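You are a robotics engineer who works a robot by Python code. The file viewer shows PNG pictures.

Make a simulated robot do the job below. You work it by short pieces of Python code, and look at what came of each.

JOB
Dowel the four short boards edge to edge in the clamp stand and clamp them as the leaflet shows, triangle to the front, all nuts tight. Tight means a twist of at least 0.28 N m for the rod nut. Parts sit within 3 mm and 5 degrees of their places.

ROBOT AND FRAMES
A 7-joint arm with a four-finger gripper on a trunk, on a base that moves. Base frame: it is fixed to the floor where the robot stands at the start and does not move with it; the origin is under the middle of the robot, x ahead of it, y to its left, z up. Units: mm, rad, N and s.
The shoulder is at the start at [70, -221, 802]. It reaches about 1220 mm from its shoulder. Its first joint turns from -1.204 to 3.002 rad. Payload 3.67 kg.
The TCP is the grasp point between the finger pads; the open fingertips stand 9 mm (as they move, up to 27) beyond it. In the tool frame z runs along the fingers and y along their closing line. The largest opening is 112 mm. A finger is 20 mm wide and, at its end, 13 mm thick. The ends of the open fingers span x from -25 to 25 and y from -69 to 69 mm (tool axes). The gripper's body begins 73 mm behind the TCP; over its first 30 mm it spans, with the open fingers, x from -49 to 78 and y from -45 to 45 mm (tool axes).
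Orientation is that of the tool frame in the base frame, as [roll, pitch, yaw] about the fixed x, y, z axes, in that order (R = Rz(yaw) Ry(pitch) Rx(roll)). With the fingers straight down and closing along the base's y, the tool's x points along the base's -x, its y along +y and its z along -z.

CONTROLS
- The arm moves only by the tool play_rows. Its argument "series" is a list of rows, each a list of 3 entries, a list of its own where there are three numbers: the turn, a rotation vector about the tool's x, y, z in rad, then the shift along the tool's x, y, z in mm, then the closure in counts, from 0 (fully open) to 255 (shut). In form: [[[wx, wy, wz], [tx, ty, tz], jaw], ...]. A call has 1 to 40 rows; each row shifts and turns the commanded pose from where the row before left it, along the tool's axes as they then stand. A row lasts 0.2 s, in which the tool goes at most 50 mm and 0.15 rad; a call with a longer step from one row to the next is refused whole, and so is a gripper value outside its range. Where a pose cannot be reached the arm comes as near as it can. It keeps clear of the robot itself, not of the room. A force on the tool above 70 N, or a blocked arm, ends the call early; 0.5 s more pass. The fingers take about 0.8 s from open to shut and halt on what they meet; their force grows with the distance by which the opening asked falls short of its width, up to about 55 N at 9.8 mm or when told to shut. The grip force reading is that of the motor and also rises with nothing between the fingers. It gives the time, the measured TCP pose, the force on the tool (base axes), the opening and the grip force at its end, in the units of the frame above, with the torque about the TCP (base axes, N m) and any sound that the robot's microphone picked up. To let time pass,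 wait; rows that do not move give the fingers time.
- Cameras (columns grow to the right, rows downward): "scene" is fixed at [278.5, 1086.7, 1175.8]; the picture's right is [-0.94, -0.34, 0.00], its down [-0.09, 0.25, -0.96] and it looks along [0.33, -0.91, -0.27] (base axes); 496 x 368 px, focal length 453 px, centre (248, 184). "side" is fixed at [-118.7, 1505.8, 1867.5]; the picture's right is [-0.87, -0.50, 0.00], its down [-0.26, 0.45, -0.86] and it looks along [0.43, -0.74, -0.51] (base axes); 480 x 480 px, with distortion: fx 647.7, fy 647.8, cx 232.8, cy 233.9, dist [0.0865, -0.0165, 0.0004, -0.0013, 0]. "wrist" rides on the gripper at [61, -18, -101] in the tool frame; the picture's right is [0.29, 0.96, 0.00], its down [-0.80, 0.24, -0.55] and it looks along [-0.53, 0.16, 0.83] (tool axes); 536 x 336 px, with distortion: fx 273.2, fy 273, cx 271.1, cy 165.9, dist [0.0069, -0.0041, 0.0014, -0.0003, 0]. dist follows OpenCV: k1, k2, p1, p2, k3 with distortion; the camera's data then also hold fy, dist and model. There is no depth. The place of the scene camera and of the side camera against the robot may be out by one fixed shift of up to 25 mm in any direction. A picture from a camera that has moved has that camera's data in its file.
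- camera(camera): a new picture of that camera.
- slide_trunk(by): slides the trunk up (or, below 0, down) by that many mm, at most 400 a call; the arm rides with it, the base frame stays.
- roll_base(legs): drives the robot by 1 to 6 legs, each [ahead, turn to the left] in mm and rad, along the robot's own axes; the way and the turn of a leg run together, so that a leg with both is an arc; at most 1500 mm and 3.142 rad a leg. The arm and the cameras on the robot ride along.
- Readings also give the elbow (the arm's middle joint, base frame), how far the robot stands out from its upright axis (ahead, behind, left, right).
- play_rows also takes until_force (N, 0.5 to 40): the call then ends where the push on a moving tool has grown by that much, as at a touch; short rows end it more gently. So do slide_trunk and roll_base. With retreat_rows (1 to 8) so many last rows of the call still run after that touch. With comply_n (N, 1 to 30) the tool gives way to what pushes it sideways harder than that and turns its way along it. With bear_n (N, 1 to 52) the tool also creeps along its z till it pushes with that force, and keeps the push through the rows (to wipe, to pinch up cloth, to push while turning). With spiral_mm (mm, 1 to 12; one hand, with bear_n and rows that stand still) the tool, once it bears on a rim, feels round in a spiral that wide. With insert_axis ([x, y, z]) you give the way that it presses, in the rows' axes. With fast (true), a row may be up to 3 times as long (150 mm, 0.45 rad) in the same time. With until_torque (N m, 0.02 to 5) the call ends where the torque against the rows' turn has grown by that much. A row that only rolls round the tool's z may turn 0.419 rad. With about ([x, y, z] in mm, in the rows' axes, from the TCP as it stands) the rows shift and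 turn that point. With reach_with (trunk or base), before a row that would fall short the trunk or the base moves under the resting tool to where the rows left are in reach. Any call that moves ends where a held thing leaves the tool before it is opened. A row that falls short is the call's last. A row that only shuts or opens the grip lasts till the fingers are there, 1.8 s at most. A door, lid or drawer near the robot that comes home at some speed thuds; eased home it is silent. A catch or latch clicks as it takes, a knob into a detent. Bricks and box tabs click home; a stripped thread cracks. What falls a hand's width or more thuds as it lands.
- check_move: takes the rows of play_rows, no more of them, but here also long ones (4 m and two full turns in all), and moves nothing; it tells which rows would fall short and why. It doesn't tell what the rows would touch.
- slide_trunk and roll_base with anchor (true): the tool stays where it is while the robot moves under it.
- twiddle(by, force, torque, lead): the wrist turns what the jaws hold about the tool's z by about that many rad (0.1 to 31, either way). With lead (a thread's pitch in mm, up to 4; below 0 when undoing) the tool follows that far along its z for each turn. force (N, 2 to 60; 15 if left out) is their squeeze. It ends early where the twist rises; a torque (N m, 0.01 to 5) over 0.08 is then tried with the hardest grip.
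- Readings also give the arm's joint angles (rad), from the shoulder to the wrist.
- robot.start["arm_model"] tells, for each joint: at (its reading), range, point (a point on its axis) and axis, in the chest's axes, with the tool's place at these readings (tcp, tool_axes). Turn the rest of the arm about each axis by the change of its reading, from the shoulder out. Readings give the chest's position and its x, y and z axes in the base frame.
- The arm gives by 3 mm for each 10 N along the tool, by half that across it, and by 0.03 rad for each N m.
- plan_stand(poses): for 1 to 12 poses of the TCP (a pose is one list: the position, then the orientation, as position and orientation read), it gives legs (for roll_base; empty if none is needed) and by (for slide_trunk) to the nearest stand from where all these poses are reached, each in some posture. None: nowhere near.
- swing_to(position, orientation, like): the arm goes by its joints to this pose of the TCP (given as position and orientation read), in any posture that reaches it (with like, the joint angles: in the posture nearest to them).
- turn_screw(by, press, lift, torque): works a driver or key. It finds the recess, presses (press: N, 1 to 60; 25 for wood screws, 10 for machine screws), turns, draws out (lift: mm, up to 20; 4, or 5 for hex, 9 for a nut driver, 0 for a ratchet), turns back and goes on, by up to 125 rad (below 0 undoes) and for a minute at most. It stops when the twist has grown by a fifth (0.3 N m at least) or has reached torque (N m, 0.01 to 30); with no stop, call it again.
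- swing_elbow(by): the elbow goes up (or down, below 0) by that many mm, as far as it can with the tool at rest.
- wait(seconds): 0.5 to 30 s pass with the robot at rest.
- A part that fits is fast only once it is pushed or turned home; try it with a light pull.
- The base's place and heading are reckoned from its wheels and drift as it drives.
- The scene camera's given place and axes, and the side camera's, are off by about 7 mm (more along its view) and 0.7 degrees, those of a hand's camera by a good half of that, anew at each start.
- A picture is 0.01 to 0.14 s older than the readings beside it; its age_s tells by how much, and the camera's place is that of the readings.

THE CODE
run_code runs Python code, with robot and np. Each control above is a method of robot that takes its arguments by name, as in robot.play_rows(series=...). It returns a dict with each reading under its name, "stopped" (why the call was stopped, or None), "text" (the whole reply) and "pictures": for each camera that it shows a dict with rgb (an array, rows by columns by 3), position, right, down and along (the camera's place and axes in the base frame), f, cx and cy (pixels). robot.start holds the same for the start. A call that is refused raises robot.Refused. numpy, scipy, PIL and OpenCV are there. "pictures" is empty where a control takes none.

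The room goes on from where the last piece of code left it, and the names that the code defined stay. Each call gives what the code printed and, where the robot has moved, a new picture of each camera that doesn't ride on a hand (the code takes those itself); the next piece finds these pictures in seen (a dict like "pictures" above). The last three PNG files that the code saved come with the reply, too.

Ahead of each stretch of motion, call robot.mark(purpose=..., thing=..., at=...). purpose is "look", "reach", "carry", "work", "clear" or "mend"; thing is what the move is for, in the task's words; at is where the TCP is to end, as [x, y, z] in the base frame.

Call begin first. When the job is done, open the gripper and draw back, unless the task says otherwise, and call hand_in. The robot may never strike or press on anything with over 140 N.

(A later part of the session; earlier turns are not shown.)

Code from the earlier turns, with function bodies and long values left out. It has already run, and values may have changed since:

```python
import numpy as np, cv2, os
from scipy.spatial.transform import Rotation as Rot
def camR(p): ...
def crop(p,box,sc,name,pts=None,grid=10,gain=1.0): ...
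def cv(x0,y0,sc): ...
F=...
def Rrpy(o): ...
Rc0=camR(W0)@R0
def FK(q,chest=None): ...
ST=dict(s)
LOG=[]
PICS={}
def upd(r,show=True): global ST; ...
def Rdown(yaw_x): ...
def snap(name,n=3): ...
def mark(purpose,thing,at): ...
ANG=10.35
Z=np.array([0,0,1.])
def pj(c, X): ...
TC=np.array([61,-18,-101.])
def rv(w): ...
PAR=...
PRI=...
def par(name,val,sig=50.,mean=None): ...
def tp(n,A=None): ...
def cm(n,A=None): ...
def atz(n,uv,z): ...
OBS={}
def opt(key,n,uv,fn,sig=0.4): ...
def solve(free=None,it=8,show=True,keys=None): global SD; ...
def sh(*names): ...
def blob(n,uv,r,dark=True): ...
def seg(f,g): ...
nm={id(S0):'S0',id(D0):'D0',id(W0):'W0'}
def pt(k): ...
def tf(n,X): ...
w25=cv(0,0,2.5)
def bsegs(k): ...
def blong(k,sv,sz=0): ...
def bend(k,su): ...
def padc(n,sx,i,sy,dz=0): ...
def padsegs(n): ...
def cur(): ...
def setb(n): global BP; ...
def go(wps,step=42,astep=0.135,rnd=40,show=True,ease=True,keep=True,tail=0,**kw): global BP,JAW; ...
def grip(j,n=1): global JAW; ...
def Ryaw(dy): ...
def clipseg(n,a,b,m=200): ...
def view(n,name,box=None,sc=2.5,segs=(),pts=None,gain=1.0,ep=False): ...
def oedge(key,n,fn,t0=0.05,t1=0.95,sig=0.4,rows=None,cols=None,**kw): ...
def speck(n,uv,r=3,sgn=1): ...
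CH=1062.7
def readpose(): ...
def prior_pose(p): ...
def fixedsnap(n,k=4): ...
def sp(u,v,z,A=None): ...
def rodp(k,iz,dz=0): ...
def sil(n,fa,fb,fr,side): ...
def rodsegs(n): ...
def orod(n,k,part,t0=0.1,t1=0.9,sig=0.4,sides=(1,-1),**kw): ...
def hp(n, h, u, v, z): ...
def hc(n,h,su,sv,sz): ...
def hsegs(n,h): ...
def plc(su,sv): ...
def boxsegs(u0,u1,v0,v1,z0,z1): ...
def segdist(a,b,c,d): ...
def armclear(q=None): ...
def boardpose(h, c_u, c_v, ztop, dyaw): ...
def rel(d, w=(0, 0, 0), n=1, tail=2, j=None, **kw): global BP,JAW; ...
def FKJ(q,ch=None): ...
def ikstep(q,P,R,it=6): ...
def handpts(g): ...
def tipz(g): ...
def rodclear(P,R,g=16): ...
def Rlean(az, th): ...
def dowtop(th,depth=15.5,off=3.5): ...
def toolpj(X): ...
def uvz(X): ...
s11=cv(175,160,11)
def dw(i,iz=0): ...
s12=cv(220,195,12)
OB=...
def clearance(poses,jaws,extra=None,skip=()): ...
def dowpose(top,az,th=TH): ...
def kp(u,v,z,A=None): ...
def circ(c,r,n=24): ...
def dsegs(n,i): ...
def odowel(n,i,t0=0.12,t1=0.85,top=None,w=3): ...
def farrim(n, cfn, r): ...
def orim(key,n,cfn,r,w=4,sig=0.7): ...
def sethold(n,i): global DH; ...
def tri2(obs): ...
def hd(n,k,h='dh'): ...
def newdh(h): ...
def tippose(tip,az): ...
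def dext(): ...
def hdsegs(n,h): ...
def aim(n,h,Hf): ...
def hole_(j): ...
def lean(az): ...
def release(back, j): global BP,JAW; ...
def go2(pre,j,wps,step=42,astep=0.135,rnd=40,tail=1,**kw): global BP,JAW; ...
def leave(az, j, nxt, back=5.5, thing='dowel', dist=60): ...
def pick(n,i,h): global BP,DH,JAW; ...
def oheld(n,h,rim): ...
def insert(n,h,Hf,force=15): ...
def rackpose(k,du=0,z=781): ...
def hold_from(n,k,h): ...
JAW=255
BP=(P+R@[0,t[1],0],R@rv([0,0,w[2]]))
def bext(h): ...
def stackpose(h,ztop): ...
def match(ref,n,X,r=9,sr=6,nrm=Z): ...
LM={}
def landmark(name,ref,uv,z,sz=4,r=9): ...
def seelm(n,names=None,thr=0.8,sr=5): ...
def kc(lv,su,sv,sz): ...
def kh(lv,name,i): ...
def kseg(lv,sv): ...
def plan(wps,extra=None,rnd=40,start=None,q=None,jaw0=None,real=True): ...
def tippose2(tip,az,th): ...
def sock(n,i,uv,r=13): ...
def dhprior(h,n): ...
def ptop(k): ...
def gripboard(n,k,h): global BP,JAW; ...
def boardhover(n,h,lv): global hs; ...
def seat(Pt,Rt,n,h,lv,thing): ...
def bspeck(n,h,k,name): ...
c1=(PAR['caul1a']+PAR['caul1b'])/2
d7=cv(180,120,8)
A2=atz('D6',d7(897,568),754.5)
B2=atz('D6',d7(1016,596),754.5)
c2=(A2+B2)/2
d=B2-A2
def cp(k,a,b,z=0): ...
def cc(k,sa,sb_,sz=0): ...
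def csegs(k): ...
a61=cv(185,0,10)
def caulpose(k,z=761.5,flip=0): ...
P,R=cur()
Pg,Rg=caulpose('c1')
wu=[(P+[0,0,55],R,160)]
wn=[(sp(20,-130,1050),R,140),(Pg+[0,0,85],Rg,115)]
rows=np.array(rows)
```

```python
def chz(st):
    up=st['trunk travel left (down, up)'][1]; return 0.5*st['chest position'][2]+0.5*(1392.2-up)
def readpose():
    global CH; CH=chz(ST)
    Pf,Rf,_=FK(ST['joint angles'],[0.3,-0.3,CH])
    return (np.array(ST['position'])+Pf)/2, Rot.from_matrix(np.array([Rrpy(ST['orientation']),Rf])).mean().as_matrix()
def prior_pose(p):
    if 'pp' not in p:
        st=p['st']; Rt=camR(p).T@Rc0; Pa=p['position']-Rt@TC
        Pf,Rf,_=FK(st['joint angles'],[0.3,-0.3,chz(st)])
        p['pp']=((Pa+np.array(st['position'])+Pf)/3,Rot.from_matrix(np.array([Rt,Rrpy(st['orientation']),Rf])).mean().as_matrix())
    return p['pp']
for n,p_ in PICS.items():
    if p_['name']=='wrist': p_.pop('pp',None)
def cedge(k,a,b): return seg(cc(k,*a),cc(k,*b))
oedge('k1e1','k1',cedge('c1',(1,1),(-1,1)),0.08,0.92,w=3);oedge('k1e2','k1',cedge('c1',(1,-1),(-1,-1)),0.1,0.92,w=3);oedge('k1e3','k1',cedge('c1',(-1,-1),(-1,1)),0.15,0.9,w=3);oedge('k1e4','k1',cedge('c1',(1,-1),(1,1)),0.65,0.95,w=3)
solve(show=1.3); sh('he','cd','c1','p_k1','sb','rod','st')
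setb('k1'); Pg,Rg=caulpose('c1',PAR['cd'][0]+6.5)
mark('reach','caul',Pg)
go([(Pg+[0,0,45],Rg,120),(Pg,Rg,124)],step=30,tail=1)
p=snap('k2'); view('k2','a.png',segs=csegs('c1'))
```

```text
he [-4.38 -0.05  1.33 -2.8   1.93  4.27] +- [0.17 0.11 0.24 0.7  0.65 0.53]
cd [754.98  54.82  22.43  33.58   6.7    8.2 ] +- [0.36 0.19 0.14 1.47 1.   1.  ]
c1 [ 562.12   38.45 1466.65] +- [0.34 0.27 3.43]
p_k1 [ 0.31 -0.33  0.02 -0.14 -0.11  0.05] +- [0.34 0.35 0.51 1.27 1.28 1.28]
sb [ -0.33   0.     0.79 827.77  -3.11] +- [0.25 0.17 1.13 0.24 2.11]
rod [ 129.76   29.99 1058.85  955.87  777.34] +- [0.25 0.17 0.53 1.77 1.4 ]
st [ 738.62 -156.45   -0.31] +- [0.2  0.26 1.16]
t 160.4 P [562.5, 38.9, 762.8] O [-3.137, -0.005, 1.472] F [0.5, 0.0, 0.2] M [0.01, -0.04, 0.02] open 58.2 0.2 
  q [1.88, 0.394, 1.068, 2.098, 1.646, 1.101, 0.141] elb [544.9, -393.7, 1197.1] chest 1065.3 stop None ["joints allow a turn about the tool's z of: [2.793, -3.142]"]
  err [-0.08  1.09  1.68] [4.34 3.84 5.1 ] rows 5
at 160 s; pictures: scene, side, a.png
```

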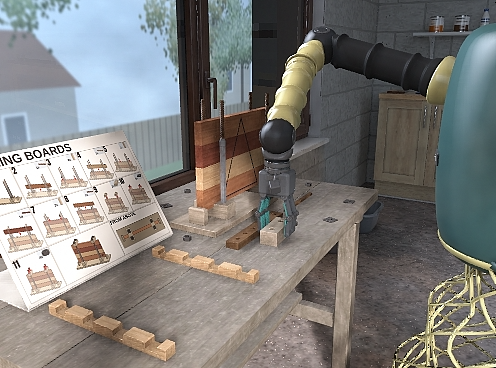

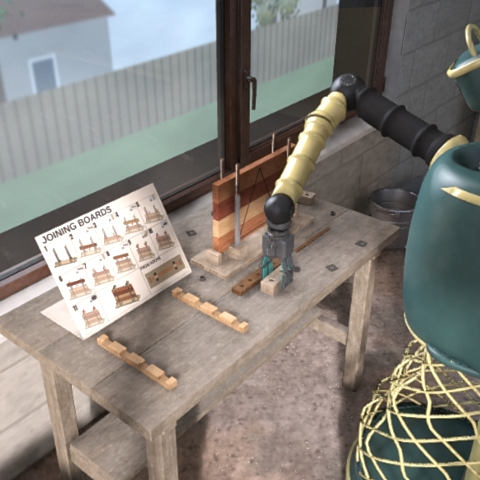

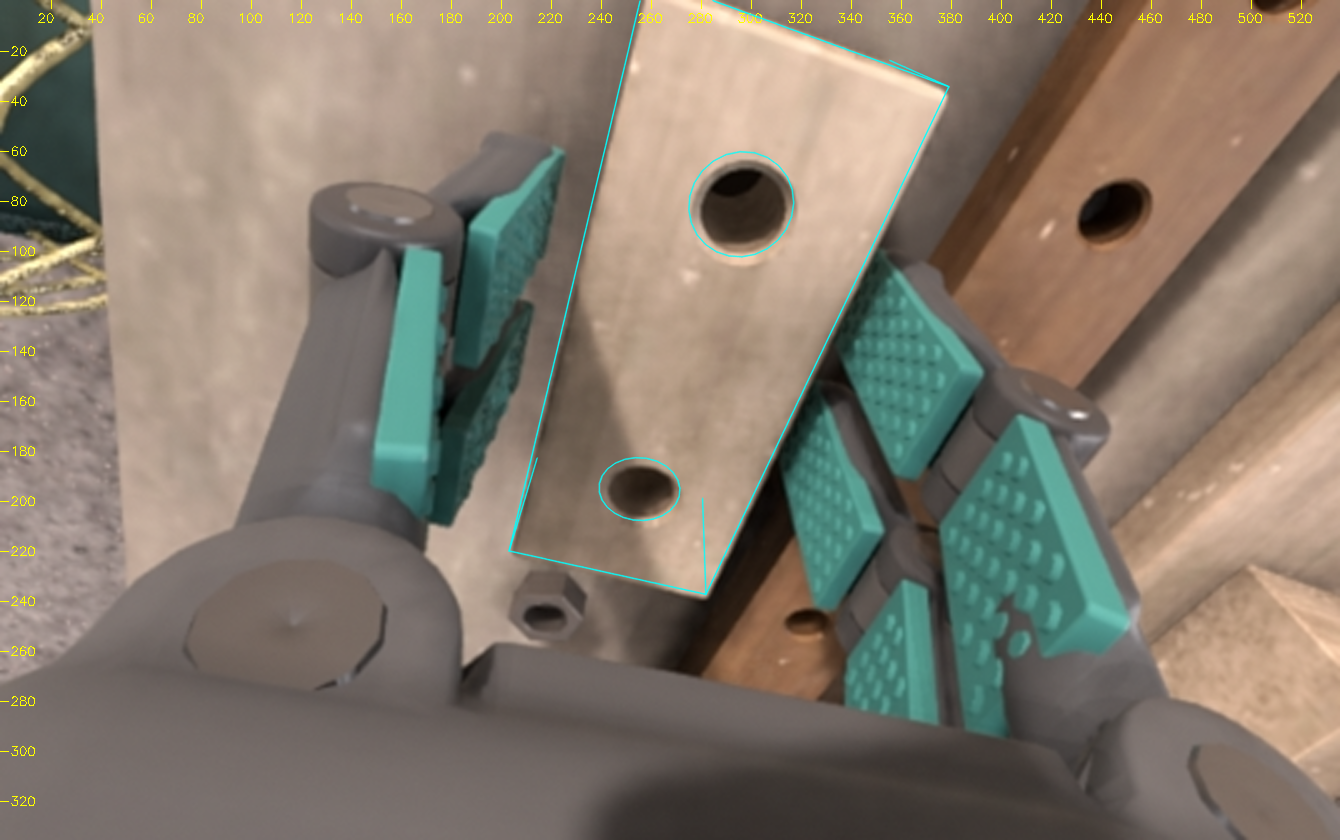

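```python
oedge('k2e1','k2',cedge('c1',(1,1),(-1,1)),0.05,0.25,w=4);oedge('k2e1b','k2',cedge('c1',(1,1),(-1,1)),0.72,0.97,w=3);oedge('k2e2','k2',cedge('c1',(1,-1),(-1,-1)),0.1,0.92,w=4);oedge('k2e3','k2',cedge('c1',(-1,-1),(-1,1)),0.45,0.9,w=3);oedge('k2e4','k2',cedge('c1',(1,-1),(1,1)),0.45,0.95,w=4)
solve(show=1.3); sh('cd','c1','p_k2')
def gripcaul(n,k,h,flip=0):
    global JAW,BP
    P,R=tp(n); t=R.T@(cp(k,0,0)(PAR)-P); w=Rot.from_matrix(R.T@caulpose(k,flip=flip)[1]).as_rotvec()*1e3; print('caul in tool',t,w)
    par(h,[t[0],0,t[2],0,w[1],0],[.6,.25,.6,3,4,3])
    r=robot.play_rows(series=[[[0,0,0],[0,0,0],150],[[0,0,0],[0,0,0],255]]); upd(r); JAW=255; BP=(P,R)
gripcaul('k2','c1','hc1')
def hcc(n,h,sa,sb_,sz=0): return hp(n,h,lambda A:sa*A['cd'][1],lambda A:sb_*A['cd'][2],lambda A:-sz*A['cd'][3])
def cext(h): return np.array([[PAR[h][0]+x,y,PAR[h][2]+z] for x in np.linspace(-55,55,12) for y in(-22,0,22) for z in(0,17,34)])
def caultarget(h,su,zbot,az=90):
    H=PAR[h]; Rb=Rdown(90-ANG+az+np.degrees(PAR['st'][2]*1e-3)); R=Rb@rv(H[3:]).T
    return sp(su*PAR['rod'][0],0,zbot+PAR['cd'][3])-R@H[:3],R
P,R=cur(); Pt,Rt=caultarget('hc1',1,1059+9); print(Pt)
OB.pop('caul1')
wp=[(P+[0,0,50],R),(sp(150,-165,1060),Rlean(60,0)),(sp(135,-80,1128),Rlean(85,0)),(Pt+[0,0,12],Rt),(Pt,Rt)]
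plan(wp,cext('hc1'),rnd=40);
```

```text
cd [755.06  54.87  22.36  33.62   6.7    8.2 ] +- [0.35 0.18 0.09 1.47 1.   1.  ]
c1 [ 562.2    38.41 1465.81] +- [0.3  0.24 1.94]
p_k2 [-0.39  0.25 -0.6   0.46  0.03  0.07] +- [0.29 0.3  0.33 1.27 1.3  1.23]
caul in tool [-1.16  0.49  6.88] [-4.71 -3.99  5.52]
t 161.6 P [562.1, 39.4, 761.4] O [-3.137, -0.005, 1.472] F [0.5, 0.6, 1.1] M [0.02, -0.01, 0.0] open 45.1 54.8 
  q [1.88, 0.396, 1.068, 2.098, 1.648, 1.101, 0.138] elb [545.8, -394.5, 1197.2] chest 1065.3 stop None ['mean force: [-0.21, 0.01, 0.3]', "joints allow a turn about the tool's z of: [2.793, -3.142]"]
[ 760.87  -28.62 1108.51]
clear {'table': (15.4, 0), 'holder': (22.9, 0), 'LB': (10.0, 33), 'LF': (10.2, 33)} of 34
arm 160 margins [0.88 0.8  1.08 0.41 0.83 0.31 1.11] end [ 2.01  0.48  1.47  1.55  1.96  1.68 -1.89]
every row is in reach
at 162 s; pictures: scene, side
```

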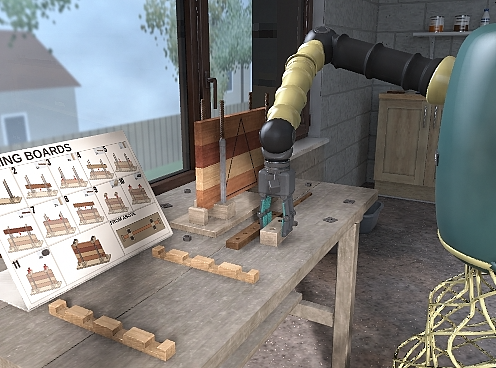

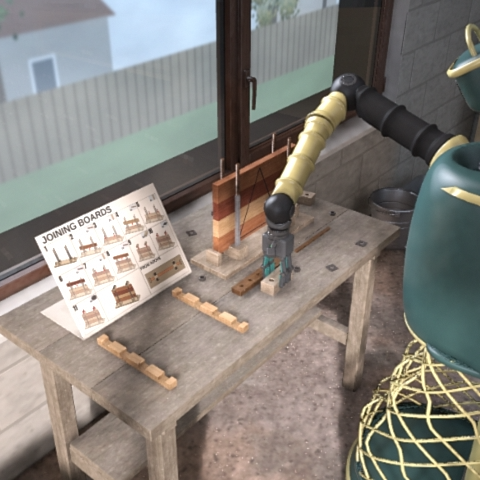

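```python
mark('carry','caul',caultarget('hc1',1,1007)[0])
go(wp,step=42,rnd=40,tail=1)
p=snap('k3'); fixedsnap('k3',6)
def hcsegs(n,h):
    c=[hcc(n,h,*a)(PAR) for a in[(1,1),(1,-1),(-1,-1),(-1,1)]]; d=[x-Z*PAR['cd'][3] for x in c]
    return [(c[i],c[(i+1)%4]) for i in range(4)]+[(d[i],d[(i+1)%4]) for i in range(4)]+list(zip(c,d))+sum([circ(hp(n,h,a,0,0)(PAR),8.2) for a in(30,-30)],[])
view('k3','a.png',segs=hcsegs('k3','hc1')[:4]+hcsegs('k3','hc1')[12:]+[kseg(3,1)(PAR),kseg(3,-1)(PAR),seg(kc(3,1,1,0),kc(3,1,-1,0))(PAR)],pts=[PAR[k] for k in LM]+[PAR['nutC']])
view('Sk3','b.png',(180,65,250,130),14,segs=hcsegs('k3','hc1')[:12]+rodsegs('Sk3'),gain=1.3)
view('Dk3','c.png',(200,130,265,190),14,segs=hcsegs('k3','hc1')[:12]+rodsegs('Dk3'),gain=1.3)
```

```text
t 165.2 P [759.2, -28.0, 1107.3] O [3.14, -0.001, 2.957] F [-0.3, 0.2, -0.7] M [0.0, -0.02, 0.0] open 45.1 54.6 
  q [2.018, 0.482, 1.461, 1.557, 1.967, 1.676, -1.883] elb [502.1, -431.3, 1265.1] chest 1064.3 stop None ["joints allow a turn about the tool's z of: [5.411, -1.222]"]
  err [-1.97  0.68  0.72] [ 0.94 -2.9  -3.48] rows 17
at 165 s; pictures: scene, side, a.png, b.png, c.png
```

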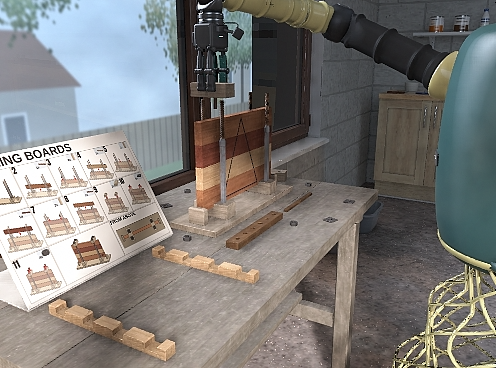

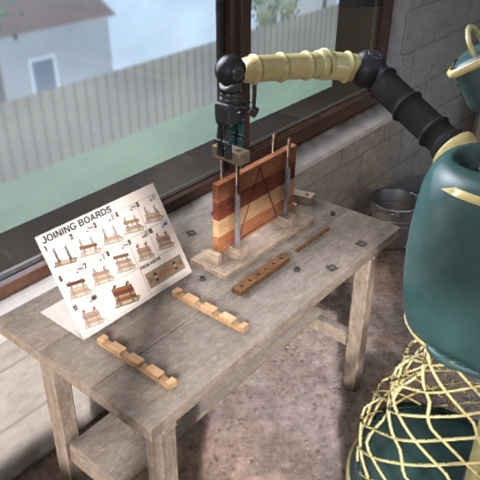

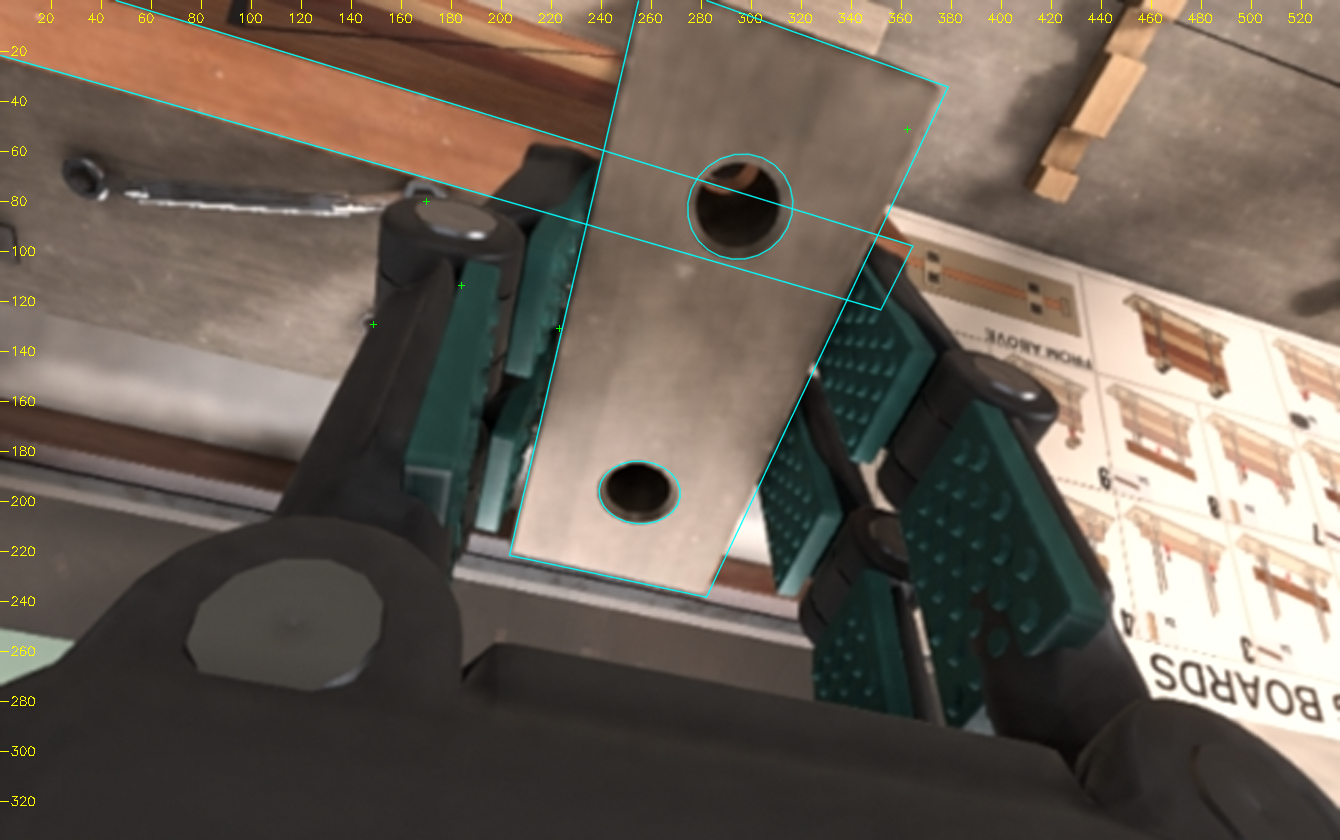

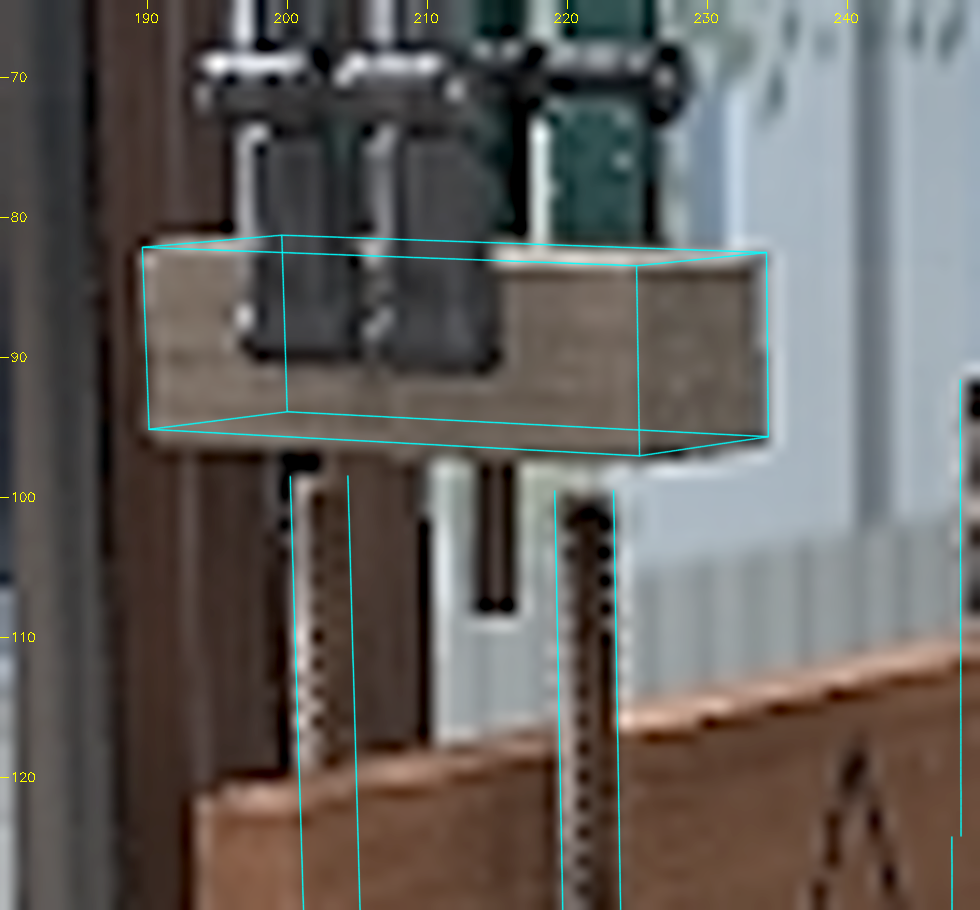

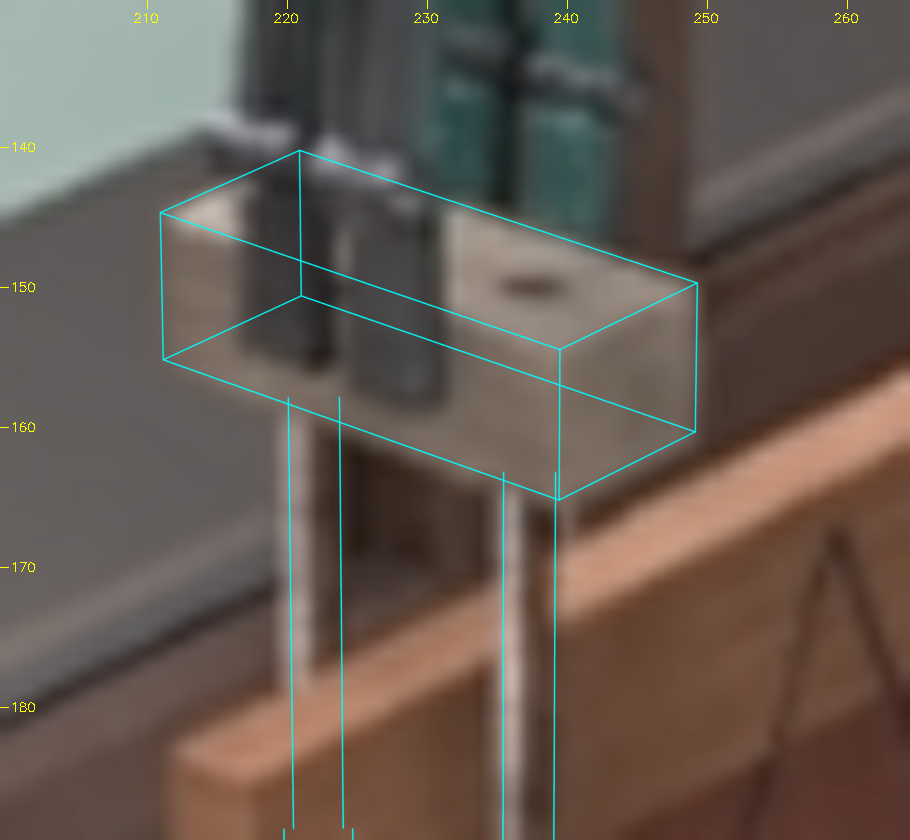

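```python
PRI['cd']=(np.array([755,55,22.4,35,6.7,8.2]),np.array([2,5,3,.7,1,1]))
def ohcaul(n,h):
    E=lambda a,b: seg(hcc(n,h,*a),hcc(n,h,*b))
    oedge(n+'h1',n,E((1,1),(-1,1)),0.04,0.2,w=3);oedge(n+'h1b',n,E((1,1),(-1,1)),0.75,0.97,w=3);oedge(n+'h2',n,E((1,-1),(-1,-1)),0.45,0.95,w=3);oedge(n+'h3',n,E((-1,-1),(-1,1)),0.1,0.9,w=3);oedge(n+'h4',n,E((1,-1),(1,1)),0.45,0.95,w=3)
    for a,r in((30,17),(-30,13)):
        u=pj(cm(n),hp(n,h,a,0,-1.2)(PAR))[0]; c,ax=blob(n,u,r); print('hole',c-u,ax)
ohcaul('k3','hc1')
oedge('k3e1','k3',kseg(3,1),0,1,cols=(5,160),w=3,sig=0.7);oedge('k3e2','k3',kseg(3,-1),0,1,cols=(100,205),w=3,sig=0.7)
E=lambda a,b: seg(hcc('k3','hc1',*a),hcc('k3','hc1',*b))
oedge('k3S1','Sk3',E((1,-1,0),(1,-1,1)),0.1,0.9,w=2,step=1,sig=.5);oedge('k3S2','Sk3',E((-1,1,0),(-1,1,1)),0.1,0.9,w=2,step=1,sig=.5)
solve(show=1.3); sh('p_k3','hc1','sb','cd')
setb('k3'); Pt,Rt=caultarget('hc1',1,PAR['sb'][3]+3*PAR['bH'][0]); P,R=cur(); print(P-Pt,Rot.from_matrix(R@Rt.T).as_rotvec()*1e3)
```

```text
hole [-0.79  1.78] (33.51810836791992, 40.098976135253906)
hole [-1.5   1.62] (24.03522300720215, 29.485593795776367)
p_k3 [-0.04  0.24 -0.11  0.1   0.16 -0.21] +- [0.34 0.55 0.57 1.29 1.28 1.25]
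hc1 [-0.8  -0.15  7.55  0.89 -8.77 -0.42] +- [0.18 0.11 0.34 2.94 3.36 1.84]
sb [ -0.3   -0.01   0.74 827.83  -2.32] +- [0.25 0.17 1.12 0.23 1.91]
cd [755.24  54.88  22.19  34.87   6.7    8.2 ] +- [0.32 0.15 0.08 0.67 1.   1.  ]
[-2.17  0.43 59.  ] [-1.25 -6.33 -3.58]
at 165 s; pictures: none, as the robot has not moved
```

```python
mark('work','caul',Pt)
go([(Pt+[0,0,55],Rt),(Pt+[0,0,-7],Rt)],step=4.5,rnd=0,ease=False,until_force=8)
print('gap',cur()[0]-Pt)
p=snap('k4'); fixedsnap('k4',4)
view('k4','a.png',segs=circ(rodp('LF',2)(PAR),5)+circ(rodp('LB',2)(PAR),5)+[kseg(3,1)(PAR),kseg(3,-1)(PAR)])
crop(PICS['Sk4'],(180,75,250,140),14,'b.png',gain=1.3)
```

```text
t 168.9 P [761.6, -29.0, 1050.8] O [3.141, -0.006, 2.962] F [0.2, -1.0, 1.2] M [-0.09, -0.03, 0.0] open 45.1 54.5 
  q [1.967, 0.496, 1.426, 1.602, 1.925, 1.613, -1.874] elb [510.1, -436.3, 1243.7] chest 1064.2 stop stopped in row 15: the force on the tool changed by as much as was asked; the commanded pose now lies on the row's line, as far along as the tool got ["joints allow a turn about the tool's z of: [5.411, -1.047]", "stopped in row 15: the force on the tool changed by as much as was asked; the commanded pose now lies on the row's line, as far along as the tool got"]
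  err [ 0.29 -0.51  8.82] [-2.07 -1.96  1.54] rows 15
gap [ 0.29 -0.51  1.82]
at 169 s; pictures: scene, side, a.png, b.png
```

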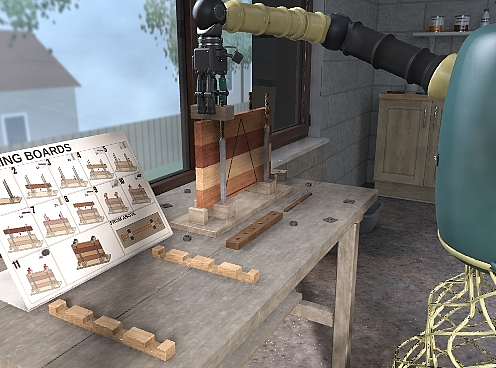

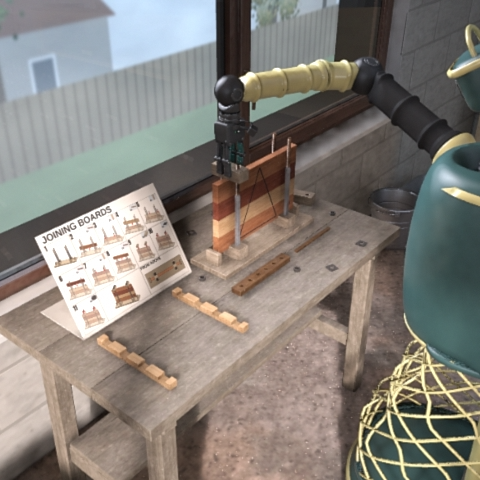

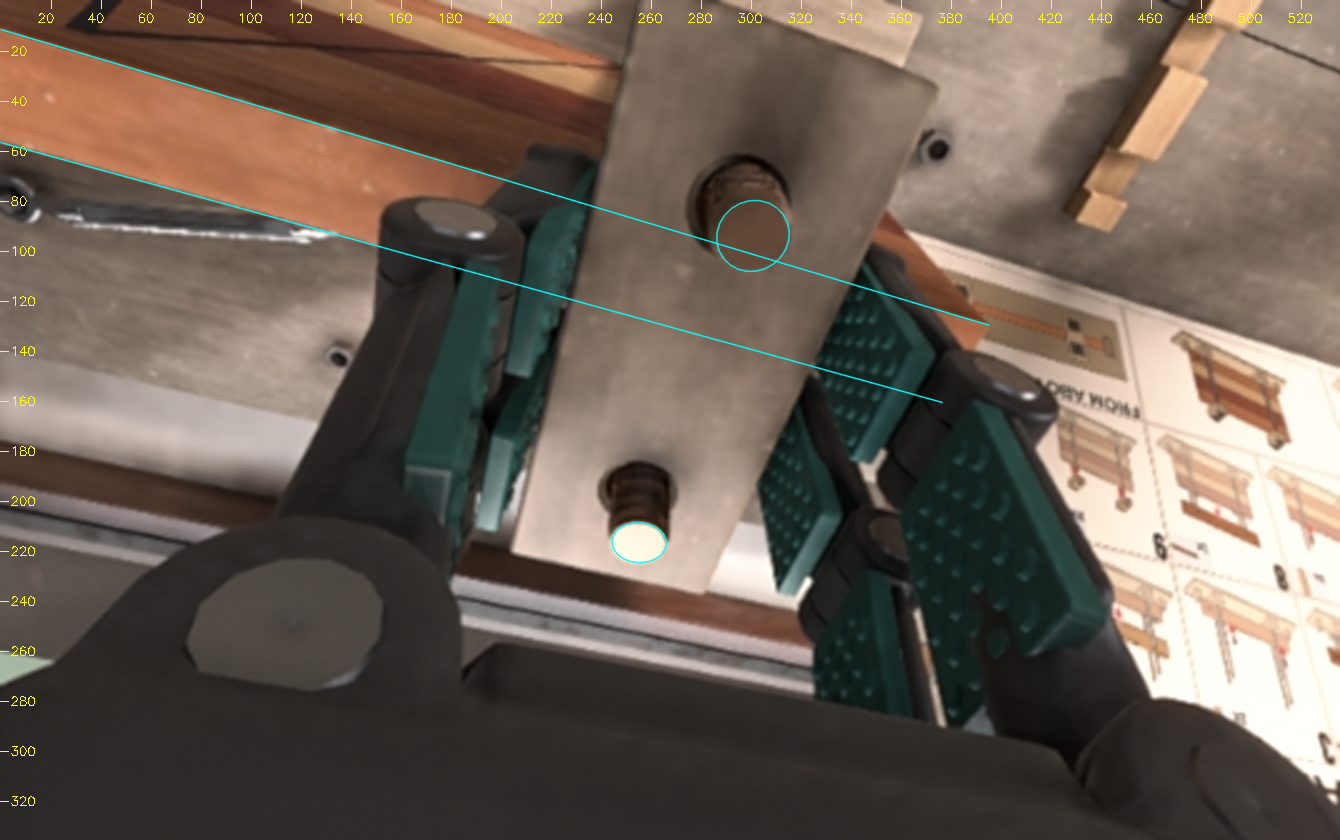

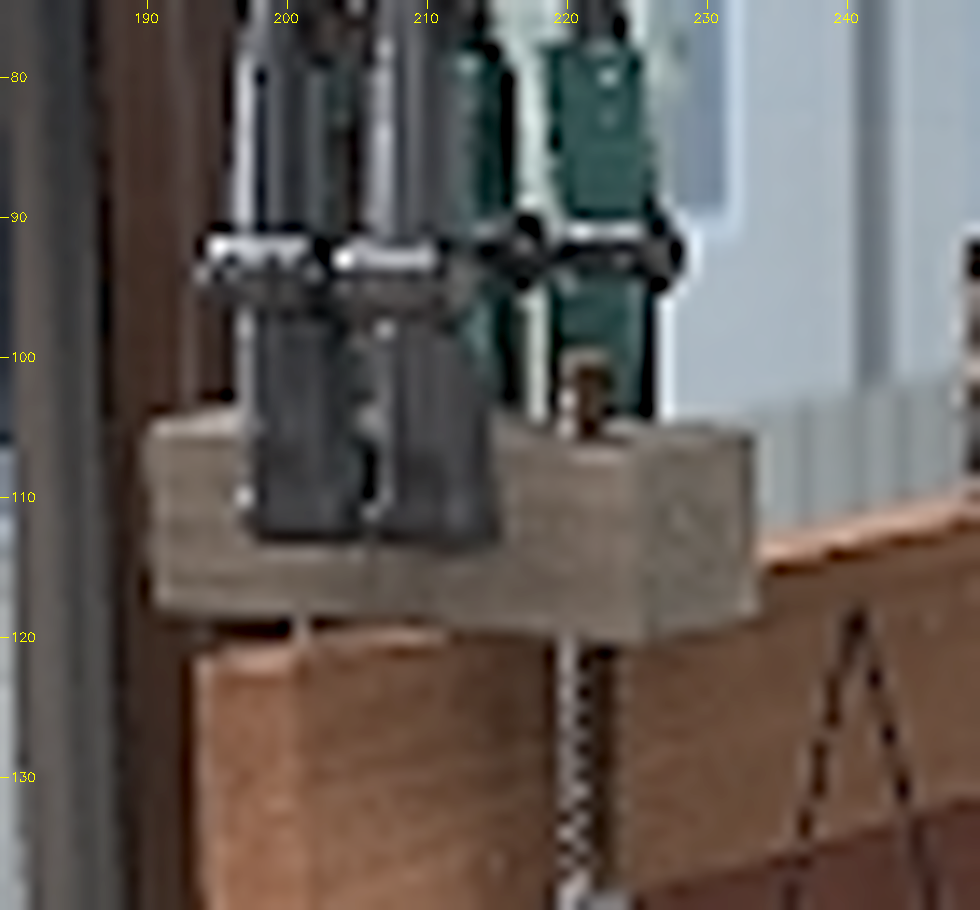

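```python
c,ax=blob('k4',w25(639,542),9.5,dark=False); print(c,ax); opt('LBk4','k4',c,rodp('LB',2),0.4)
oedge('k4e1','k4',kseg(3,1),0,1,cols=(25,125),w=3,sig=0.7);oedge('k4e2','k4',kseg(3,-1),0,1,cols=(100,205),w=3,sig=0.7)
OBS['seatc1']=('f','k4',None,lambda A:hp('k4','hc1',0,0,-A['cd'][3])(A)[2]-A['sb'][3]-3*A['bH'][0],0.25)
opt('nCk4','k4',w25(939,150),lambda A:A['nutC']+[0,0,3],1.0)
solve(show=1.3); sh('p_k4','rod','cd','sb','bH','st')
OB['caulL']=(107,153,-55,55,1007,1043)
setb('k4'); P,R=cur()
Pg,Rg=caulpose('c2')
wu=[(P+[0,0,55],R,115)]
wn=[(sp(-250,15,1110),Rlean(98,0),115),(Pg+[0,0,220],Rg,115),(Pg+[0,0,85],Rg,115)]
plan(wu+wn+[(Pg,Rg,118)],jaw0=122,rnd=60)
```

```text
[254.06 220.39] (22.324209213256836, 25.769371032714844)
p_k4 [ 0.02  0.21 -1.08 -0.43 -0.15  0.74] +- [0.33 0.31 0.42 1.26 1.27 1.24]
rod [ 129.67   30.09 1059.68  956.09  777.57] +- [0.23 0.16 0.45 1.77 1.4 ]
cd [755.22  54.91  22.2   35.18   6.7    8.2 ] +- [0.32 0.15 0.08 0.49 1.   1.  ]
sb [ -0.38   0.01   1.27 827.84  -4.66] +- [0.24 0.17 1.1  0.23 1.72]
bH [59.76] +- [0.14]
st [ 738.68 -156.43   -0.84] +- [0.2  0.25 1.12]
clear {'stack': (33.6, 0), 'table': (17.5, 52), 'caulL': (0.0, 0), 'LB': (0.8, 0), 'LF': (0.0, 0), 'RB': (26.7, 17), 'RF': (28.7, 22)} of 53
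arm 205 margins [0.9  0.89 1.11 0.8  0.9  0.19 0.32] end [ 1.7   1.17  1.25  1.69  1.6   1.36 -2.67]
every row is in reach
at 169 s; pictures: scene, side
```

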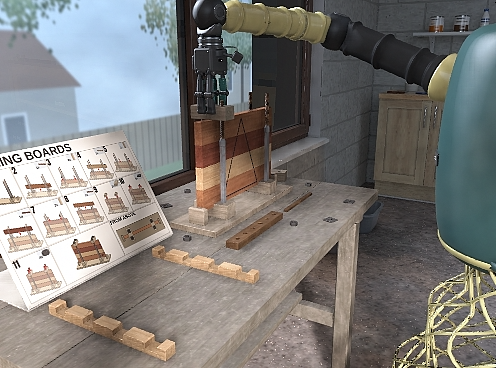

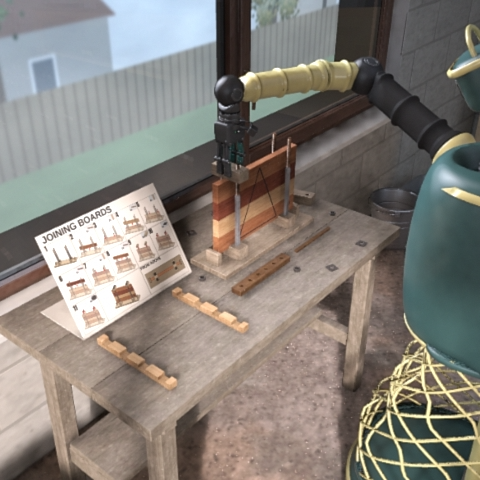

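```python
def bright(n,uv,r,thr=0.6):
    im=PICS[n]['rgb'].astype(float).mean(2); x0,y0=np.round(uv).astype(int); w=cv2.resize(im[y0-r:y0+r+1,x0-r:x0+r+1],None,fx=6,fy=6,interpolation=cv2.INTER_LINEAR)
    c0=w[w.shape[0]//2,w.shape[1]//2]; m=(np.abs(w-c0)<thr).astype(np.uint8); _,lab=cv2.connectedComponents(m); m=lab==lab[w.shape[0]//2,w.shape[1]//2]
    yy,xx=np.nonzero(m); return np.array([x0-r+(xx.mean()+.5)/6-.5,y0-r+(yy.mean()+.5)/6-.5]),(np.ptp(xx)/6,np.ptp(yy)/6)
c,ax=bright('k4',w25(639,542),14,22); print(c,ax); opt('LBk4','k4',c,rodp('LB',2),0.4)
solve(show=1.3); sh('p_k4','rod','cd','sb','bH','st')
setb('k4'); P,R=cur(); wu=[(P+[0,0,55],R,115)]
mark('clear','caul',wu[0][0])
go2(release(0.5,122),122,wu,step=35,tail=0)
mark('reach','caul',Pg)
go(wn,step=45,rnd=70,tail=1)
p=snap('l1'); fixedsnap('l1')
view('l1','a.png',segs=csegs('c2'),pts=[PAR['wD'],PAR['nutB']])
crop(PICS['Sl1'],(180,75,250,140),14,'b.png',gain=1.3)
```

```text
[254.57 217.3 ] (np.float64(21.5), np.float64(15.166666666666666))
p_k4 [ 0.2   0.14 -0.48 -0.26 -0.01  0.29] +- [0.33 0.31 0.42 1.26 1.27 1.24]
rod [ 129.69   30.   1058.93  955.92  777.41] +- [0.23 0.16 0.45 1.77 1.4 ]
cd [755.2   54.91  22.21  35.51   6.7    8.2 ] +- [0.32 0.15 0.08 0.49 1.   1.  ]
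sb [ -0.3   -0.     0.84 827.82  -3.15] +- [0.24 0.17 1.1  0.23 1.72]
bH [59.83] +- [0.14]
st [ 738.64 -156.5    -0.51] +- [0.2  0.25 1.12]
t 170.7 P [760.9, -27.9, 1106.8] O [-3.141, -0.007, 2.962] F [-0.3, -0.5, 0.3] M [-0.02, 0.01, 0.0] open 61.1 0.0 
  q [2.019, 0.48, 1.452, 1.552, 1.972, 1.672, -1.895] elb [501.9, -429.2, 1268.7] chest 1064.2 stop None ["joints allow a turn about the tool's z of: [5.411, -1.047]"]
  err [-0.85  1.08  1.67] [ 0.98 -0.72  0.93] rows 5
t 174.7 P [730.8, -495.0, 845.3] O [3.138, -0.005, -3.118] F [0.7, 0.5, 0.2] M [-0.02, -0.02, -0.02] open 61.1 0.0 
  q [1.82, 1.185, 1.265, 1.698, 1.66, 1.489, -2.67] elb [294.6, -689.9, 1105.4] chest 1059.0 stop None ["joints allow a turn about the tool's z of: [5.585, -0.349]"]
  err [-1.03 -0.7   0.25] [ 3.55  5.34 -7.25] rows 18
at 175 s; pictures: scene, side, a.png, b.png
```

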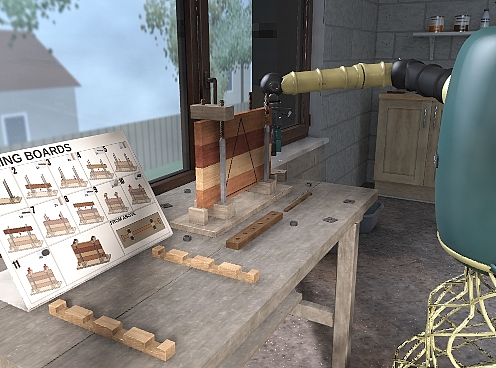

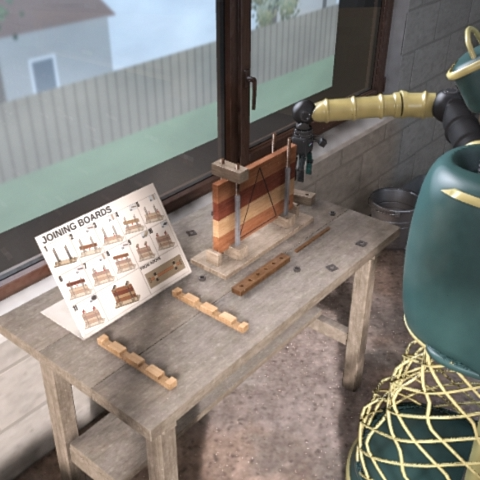

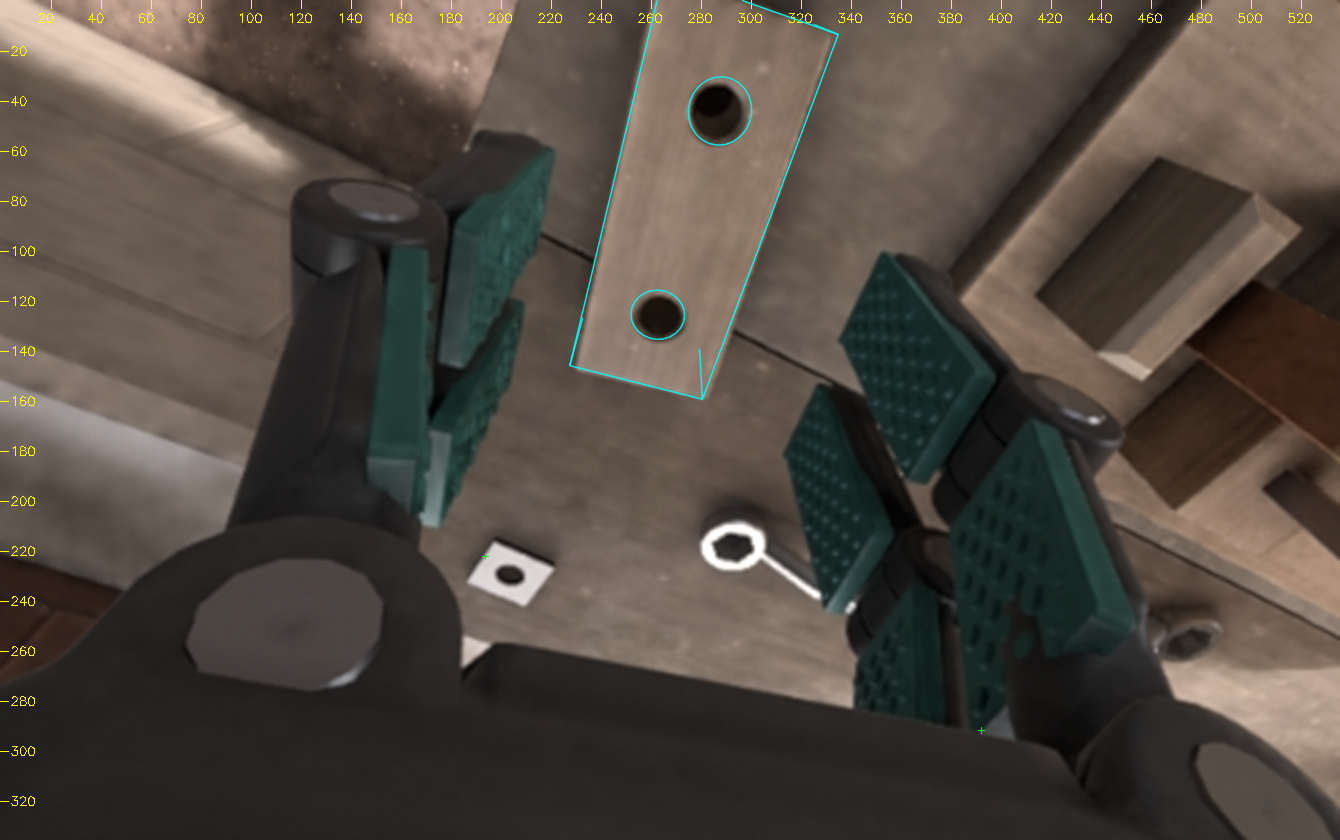

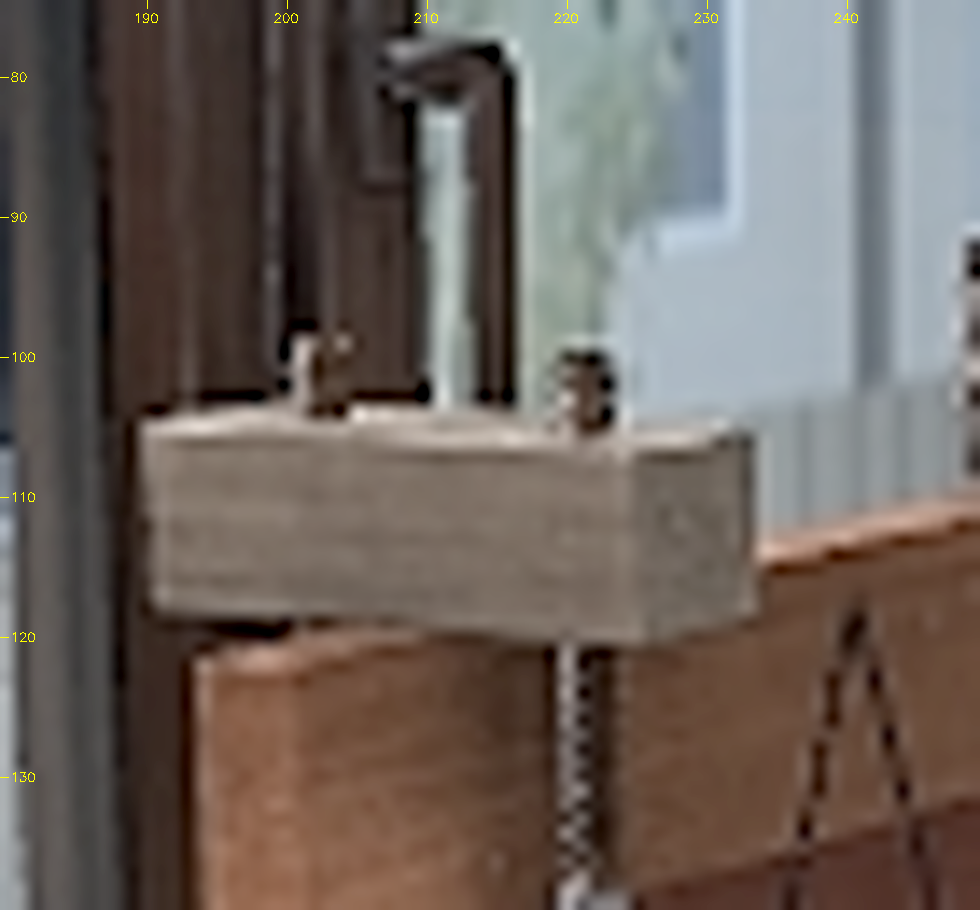

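```python
import inspect
view('l1','v1.png',segs=csegs('c2'))
```

```text
at 175 s; pictures: v1.png
```

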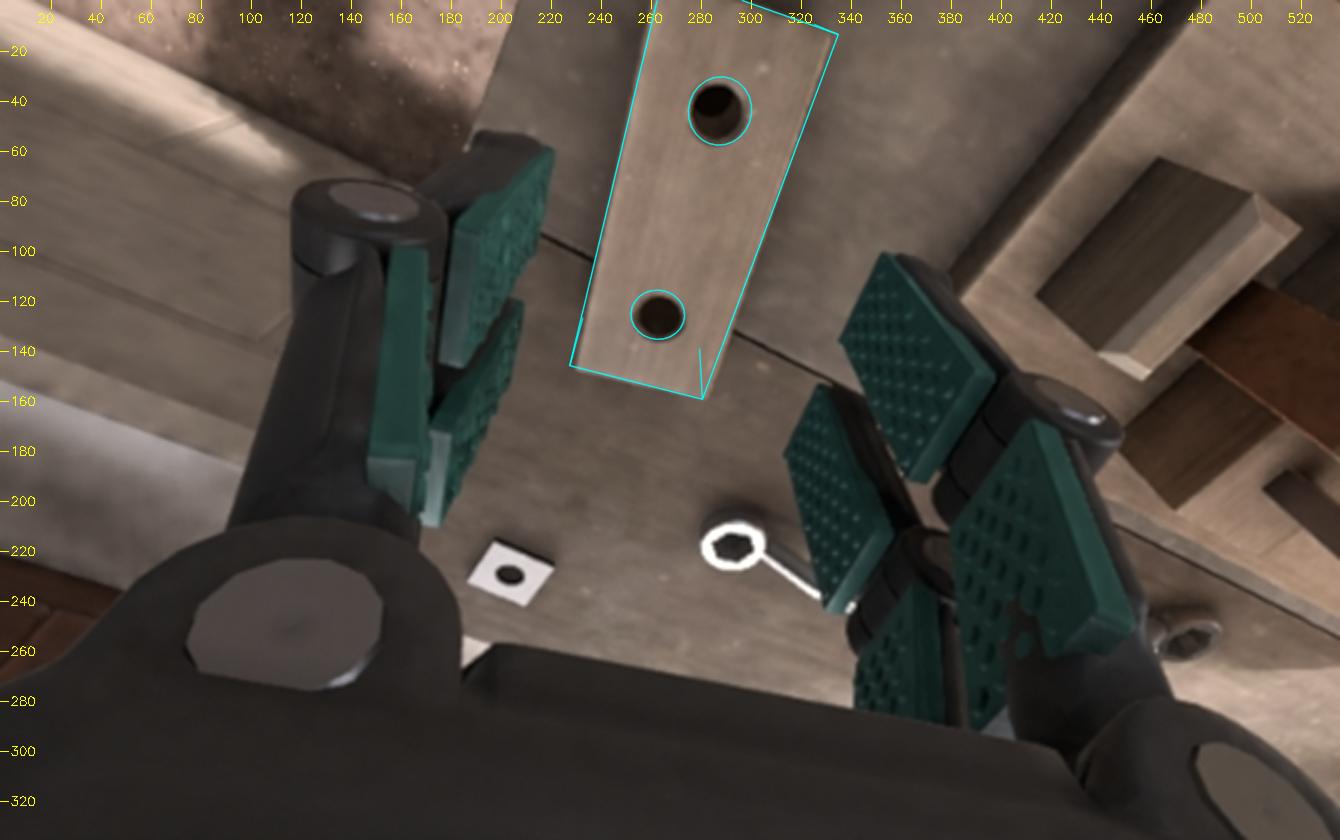

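```python
n='l1'
oedge(n+'e1',n,cedge('c2',(1,1),(-1,1)),0.05,0.95,w=3);oedge(n+'e2',n,cedge('c2',(1,-1),(-1,-1)),0.05,0.95,w=3);oedge(n+'e3',n,cedge('c2',(-1,-1),(-1,1)),0.1,0.9,w=3);oedge(n+'e4',n,cedge('c2',(1,-1),(1,1)),0.1,0.9,w=3)
solve(free=['p_l1','c2']); sh('p_l1','c2'); print(tp(n)[0],caulpose('c2')[0])
print('wD',atz(n,w25(510,575),723), uvz(atz(n,w25(510,575),723)))
view(n,'v1.png',box=(200,0,360,180),sc=5,segs=csegs('c2'),ep=True)
view(n,'v2.png',box=(170,200,250,260),sc=12)
crop(PICS['Sl1'],(200,100,420,260),5,'v3.png')
```

```text
p_l1 [-0.07 -0.07 -0.26 -0.01  0.16 -0.01] +- [0.53 0.57 0.34 1.3  1.29 1.3 ]
c2 [  731.95  -493.25 -3084.88] +- [0.55 0.59 4.11]
[ 731.14 -494.93  846.16] [ 731.95 -493.25  761.5 ]
wD [ 922.07 -514.6   723.  ] [-319.2   244.95  723.  ]
at 175 s; pictures: v1.png, v2.png, v3.png
```

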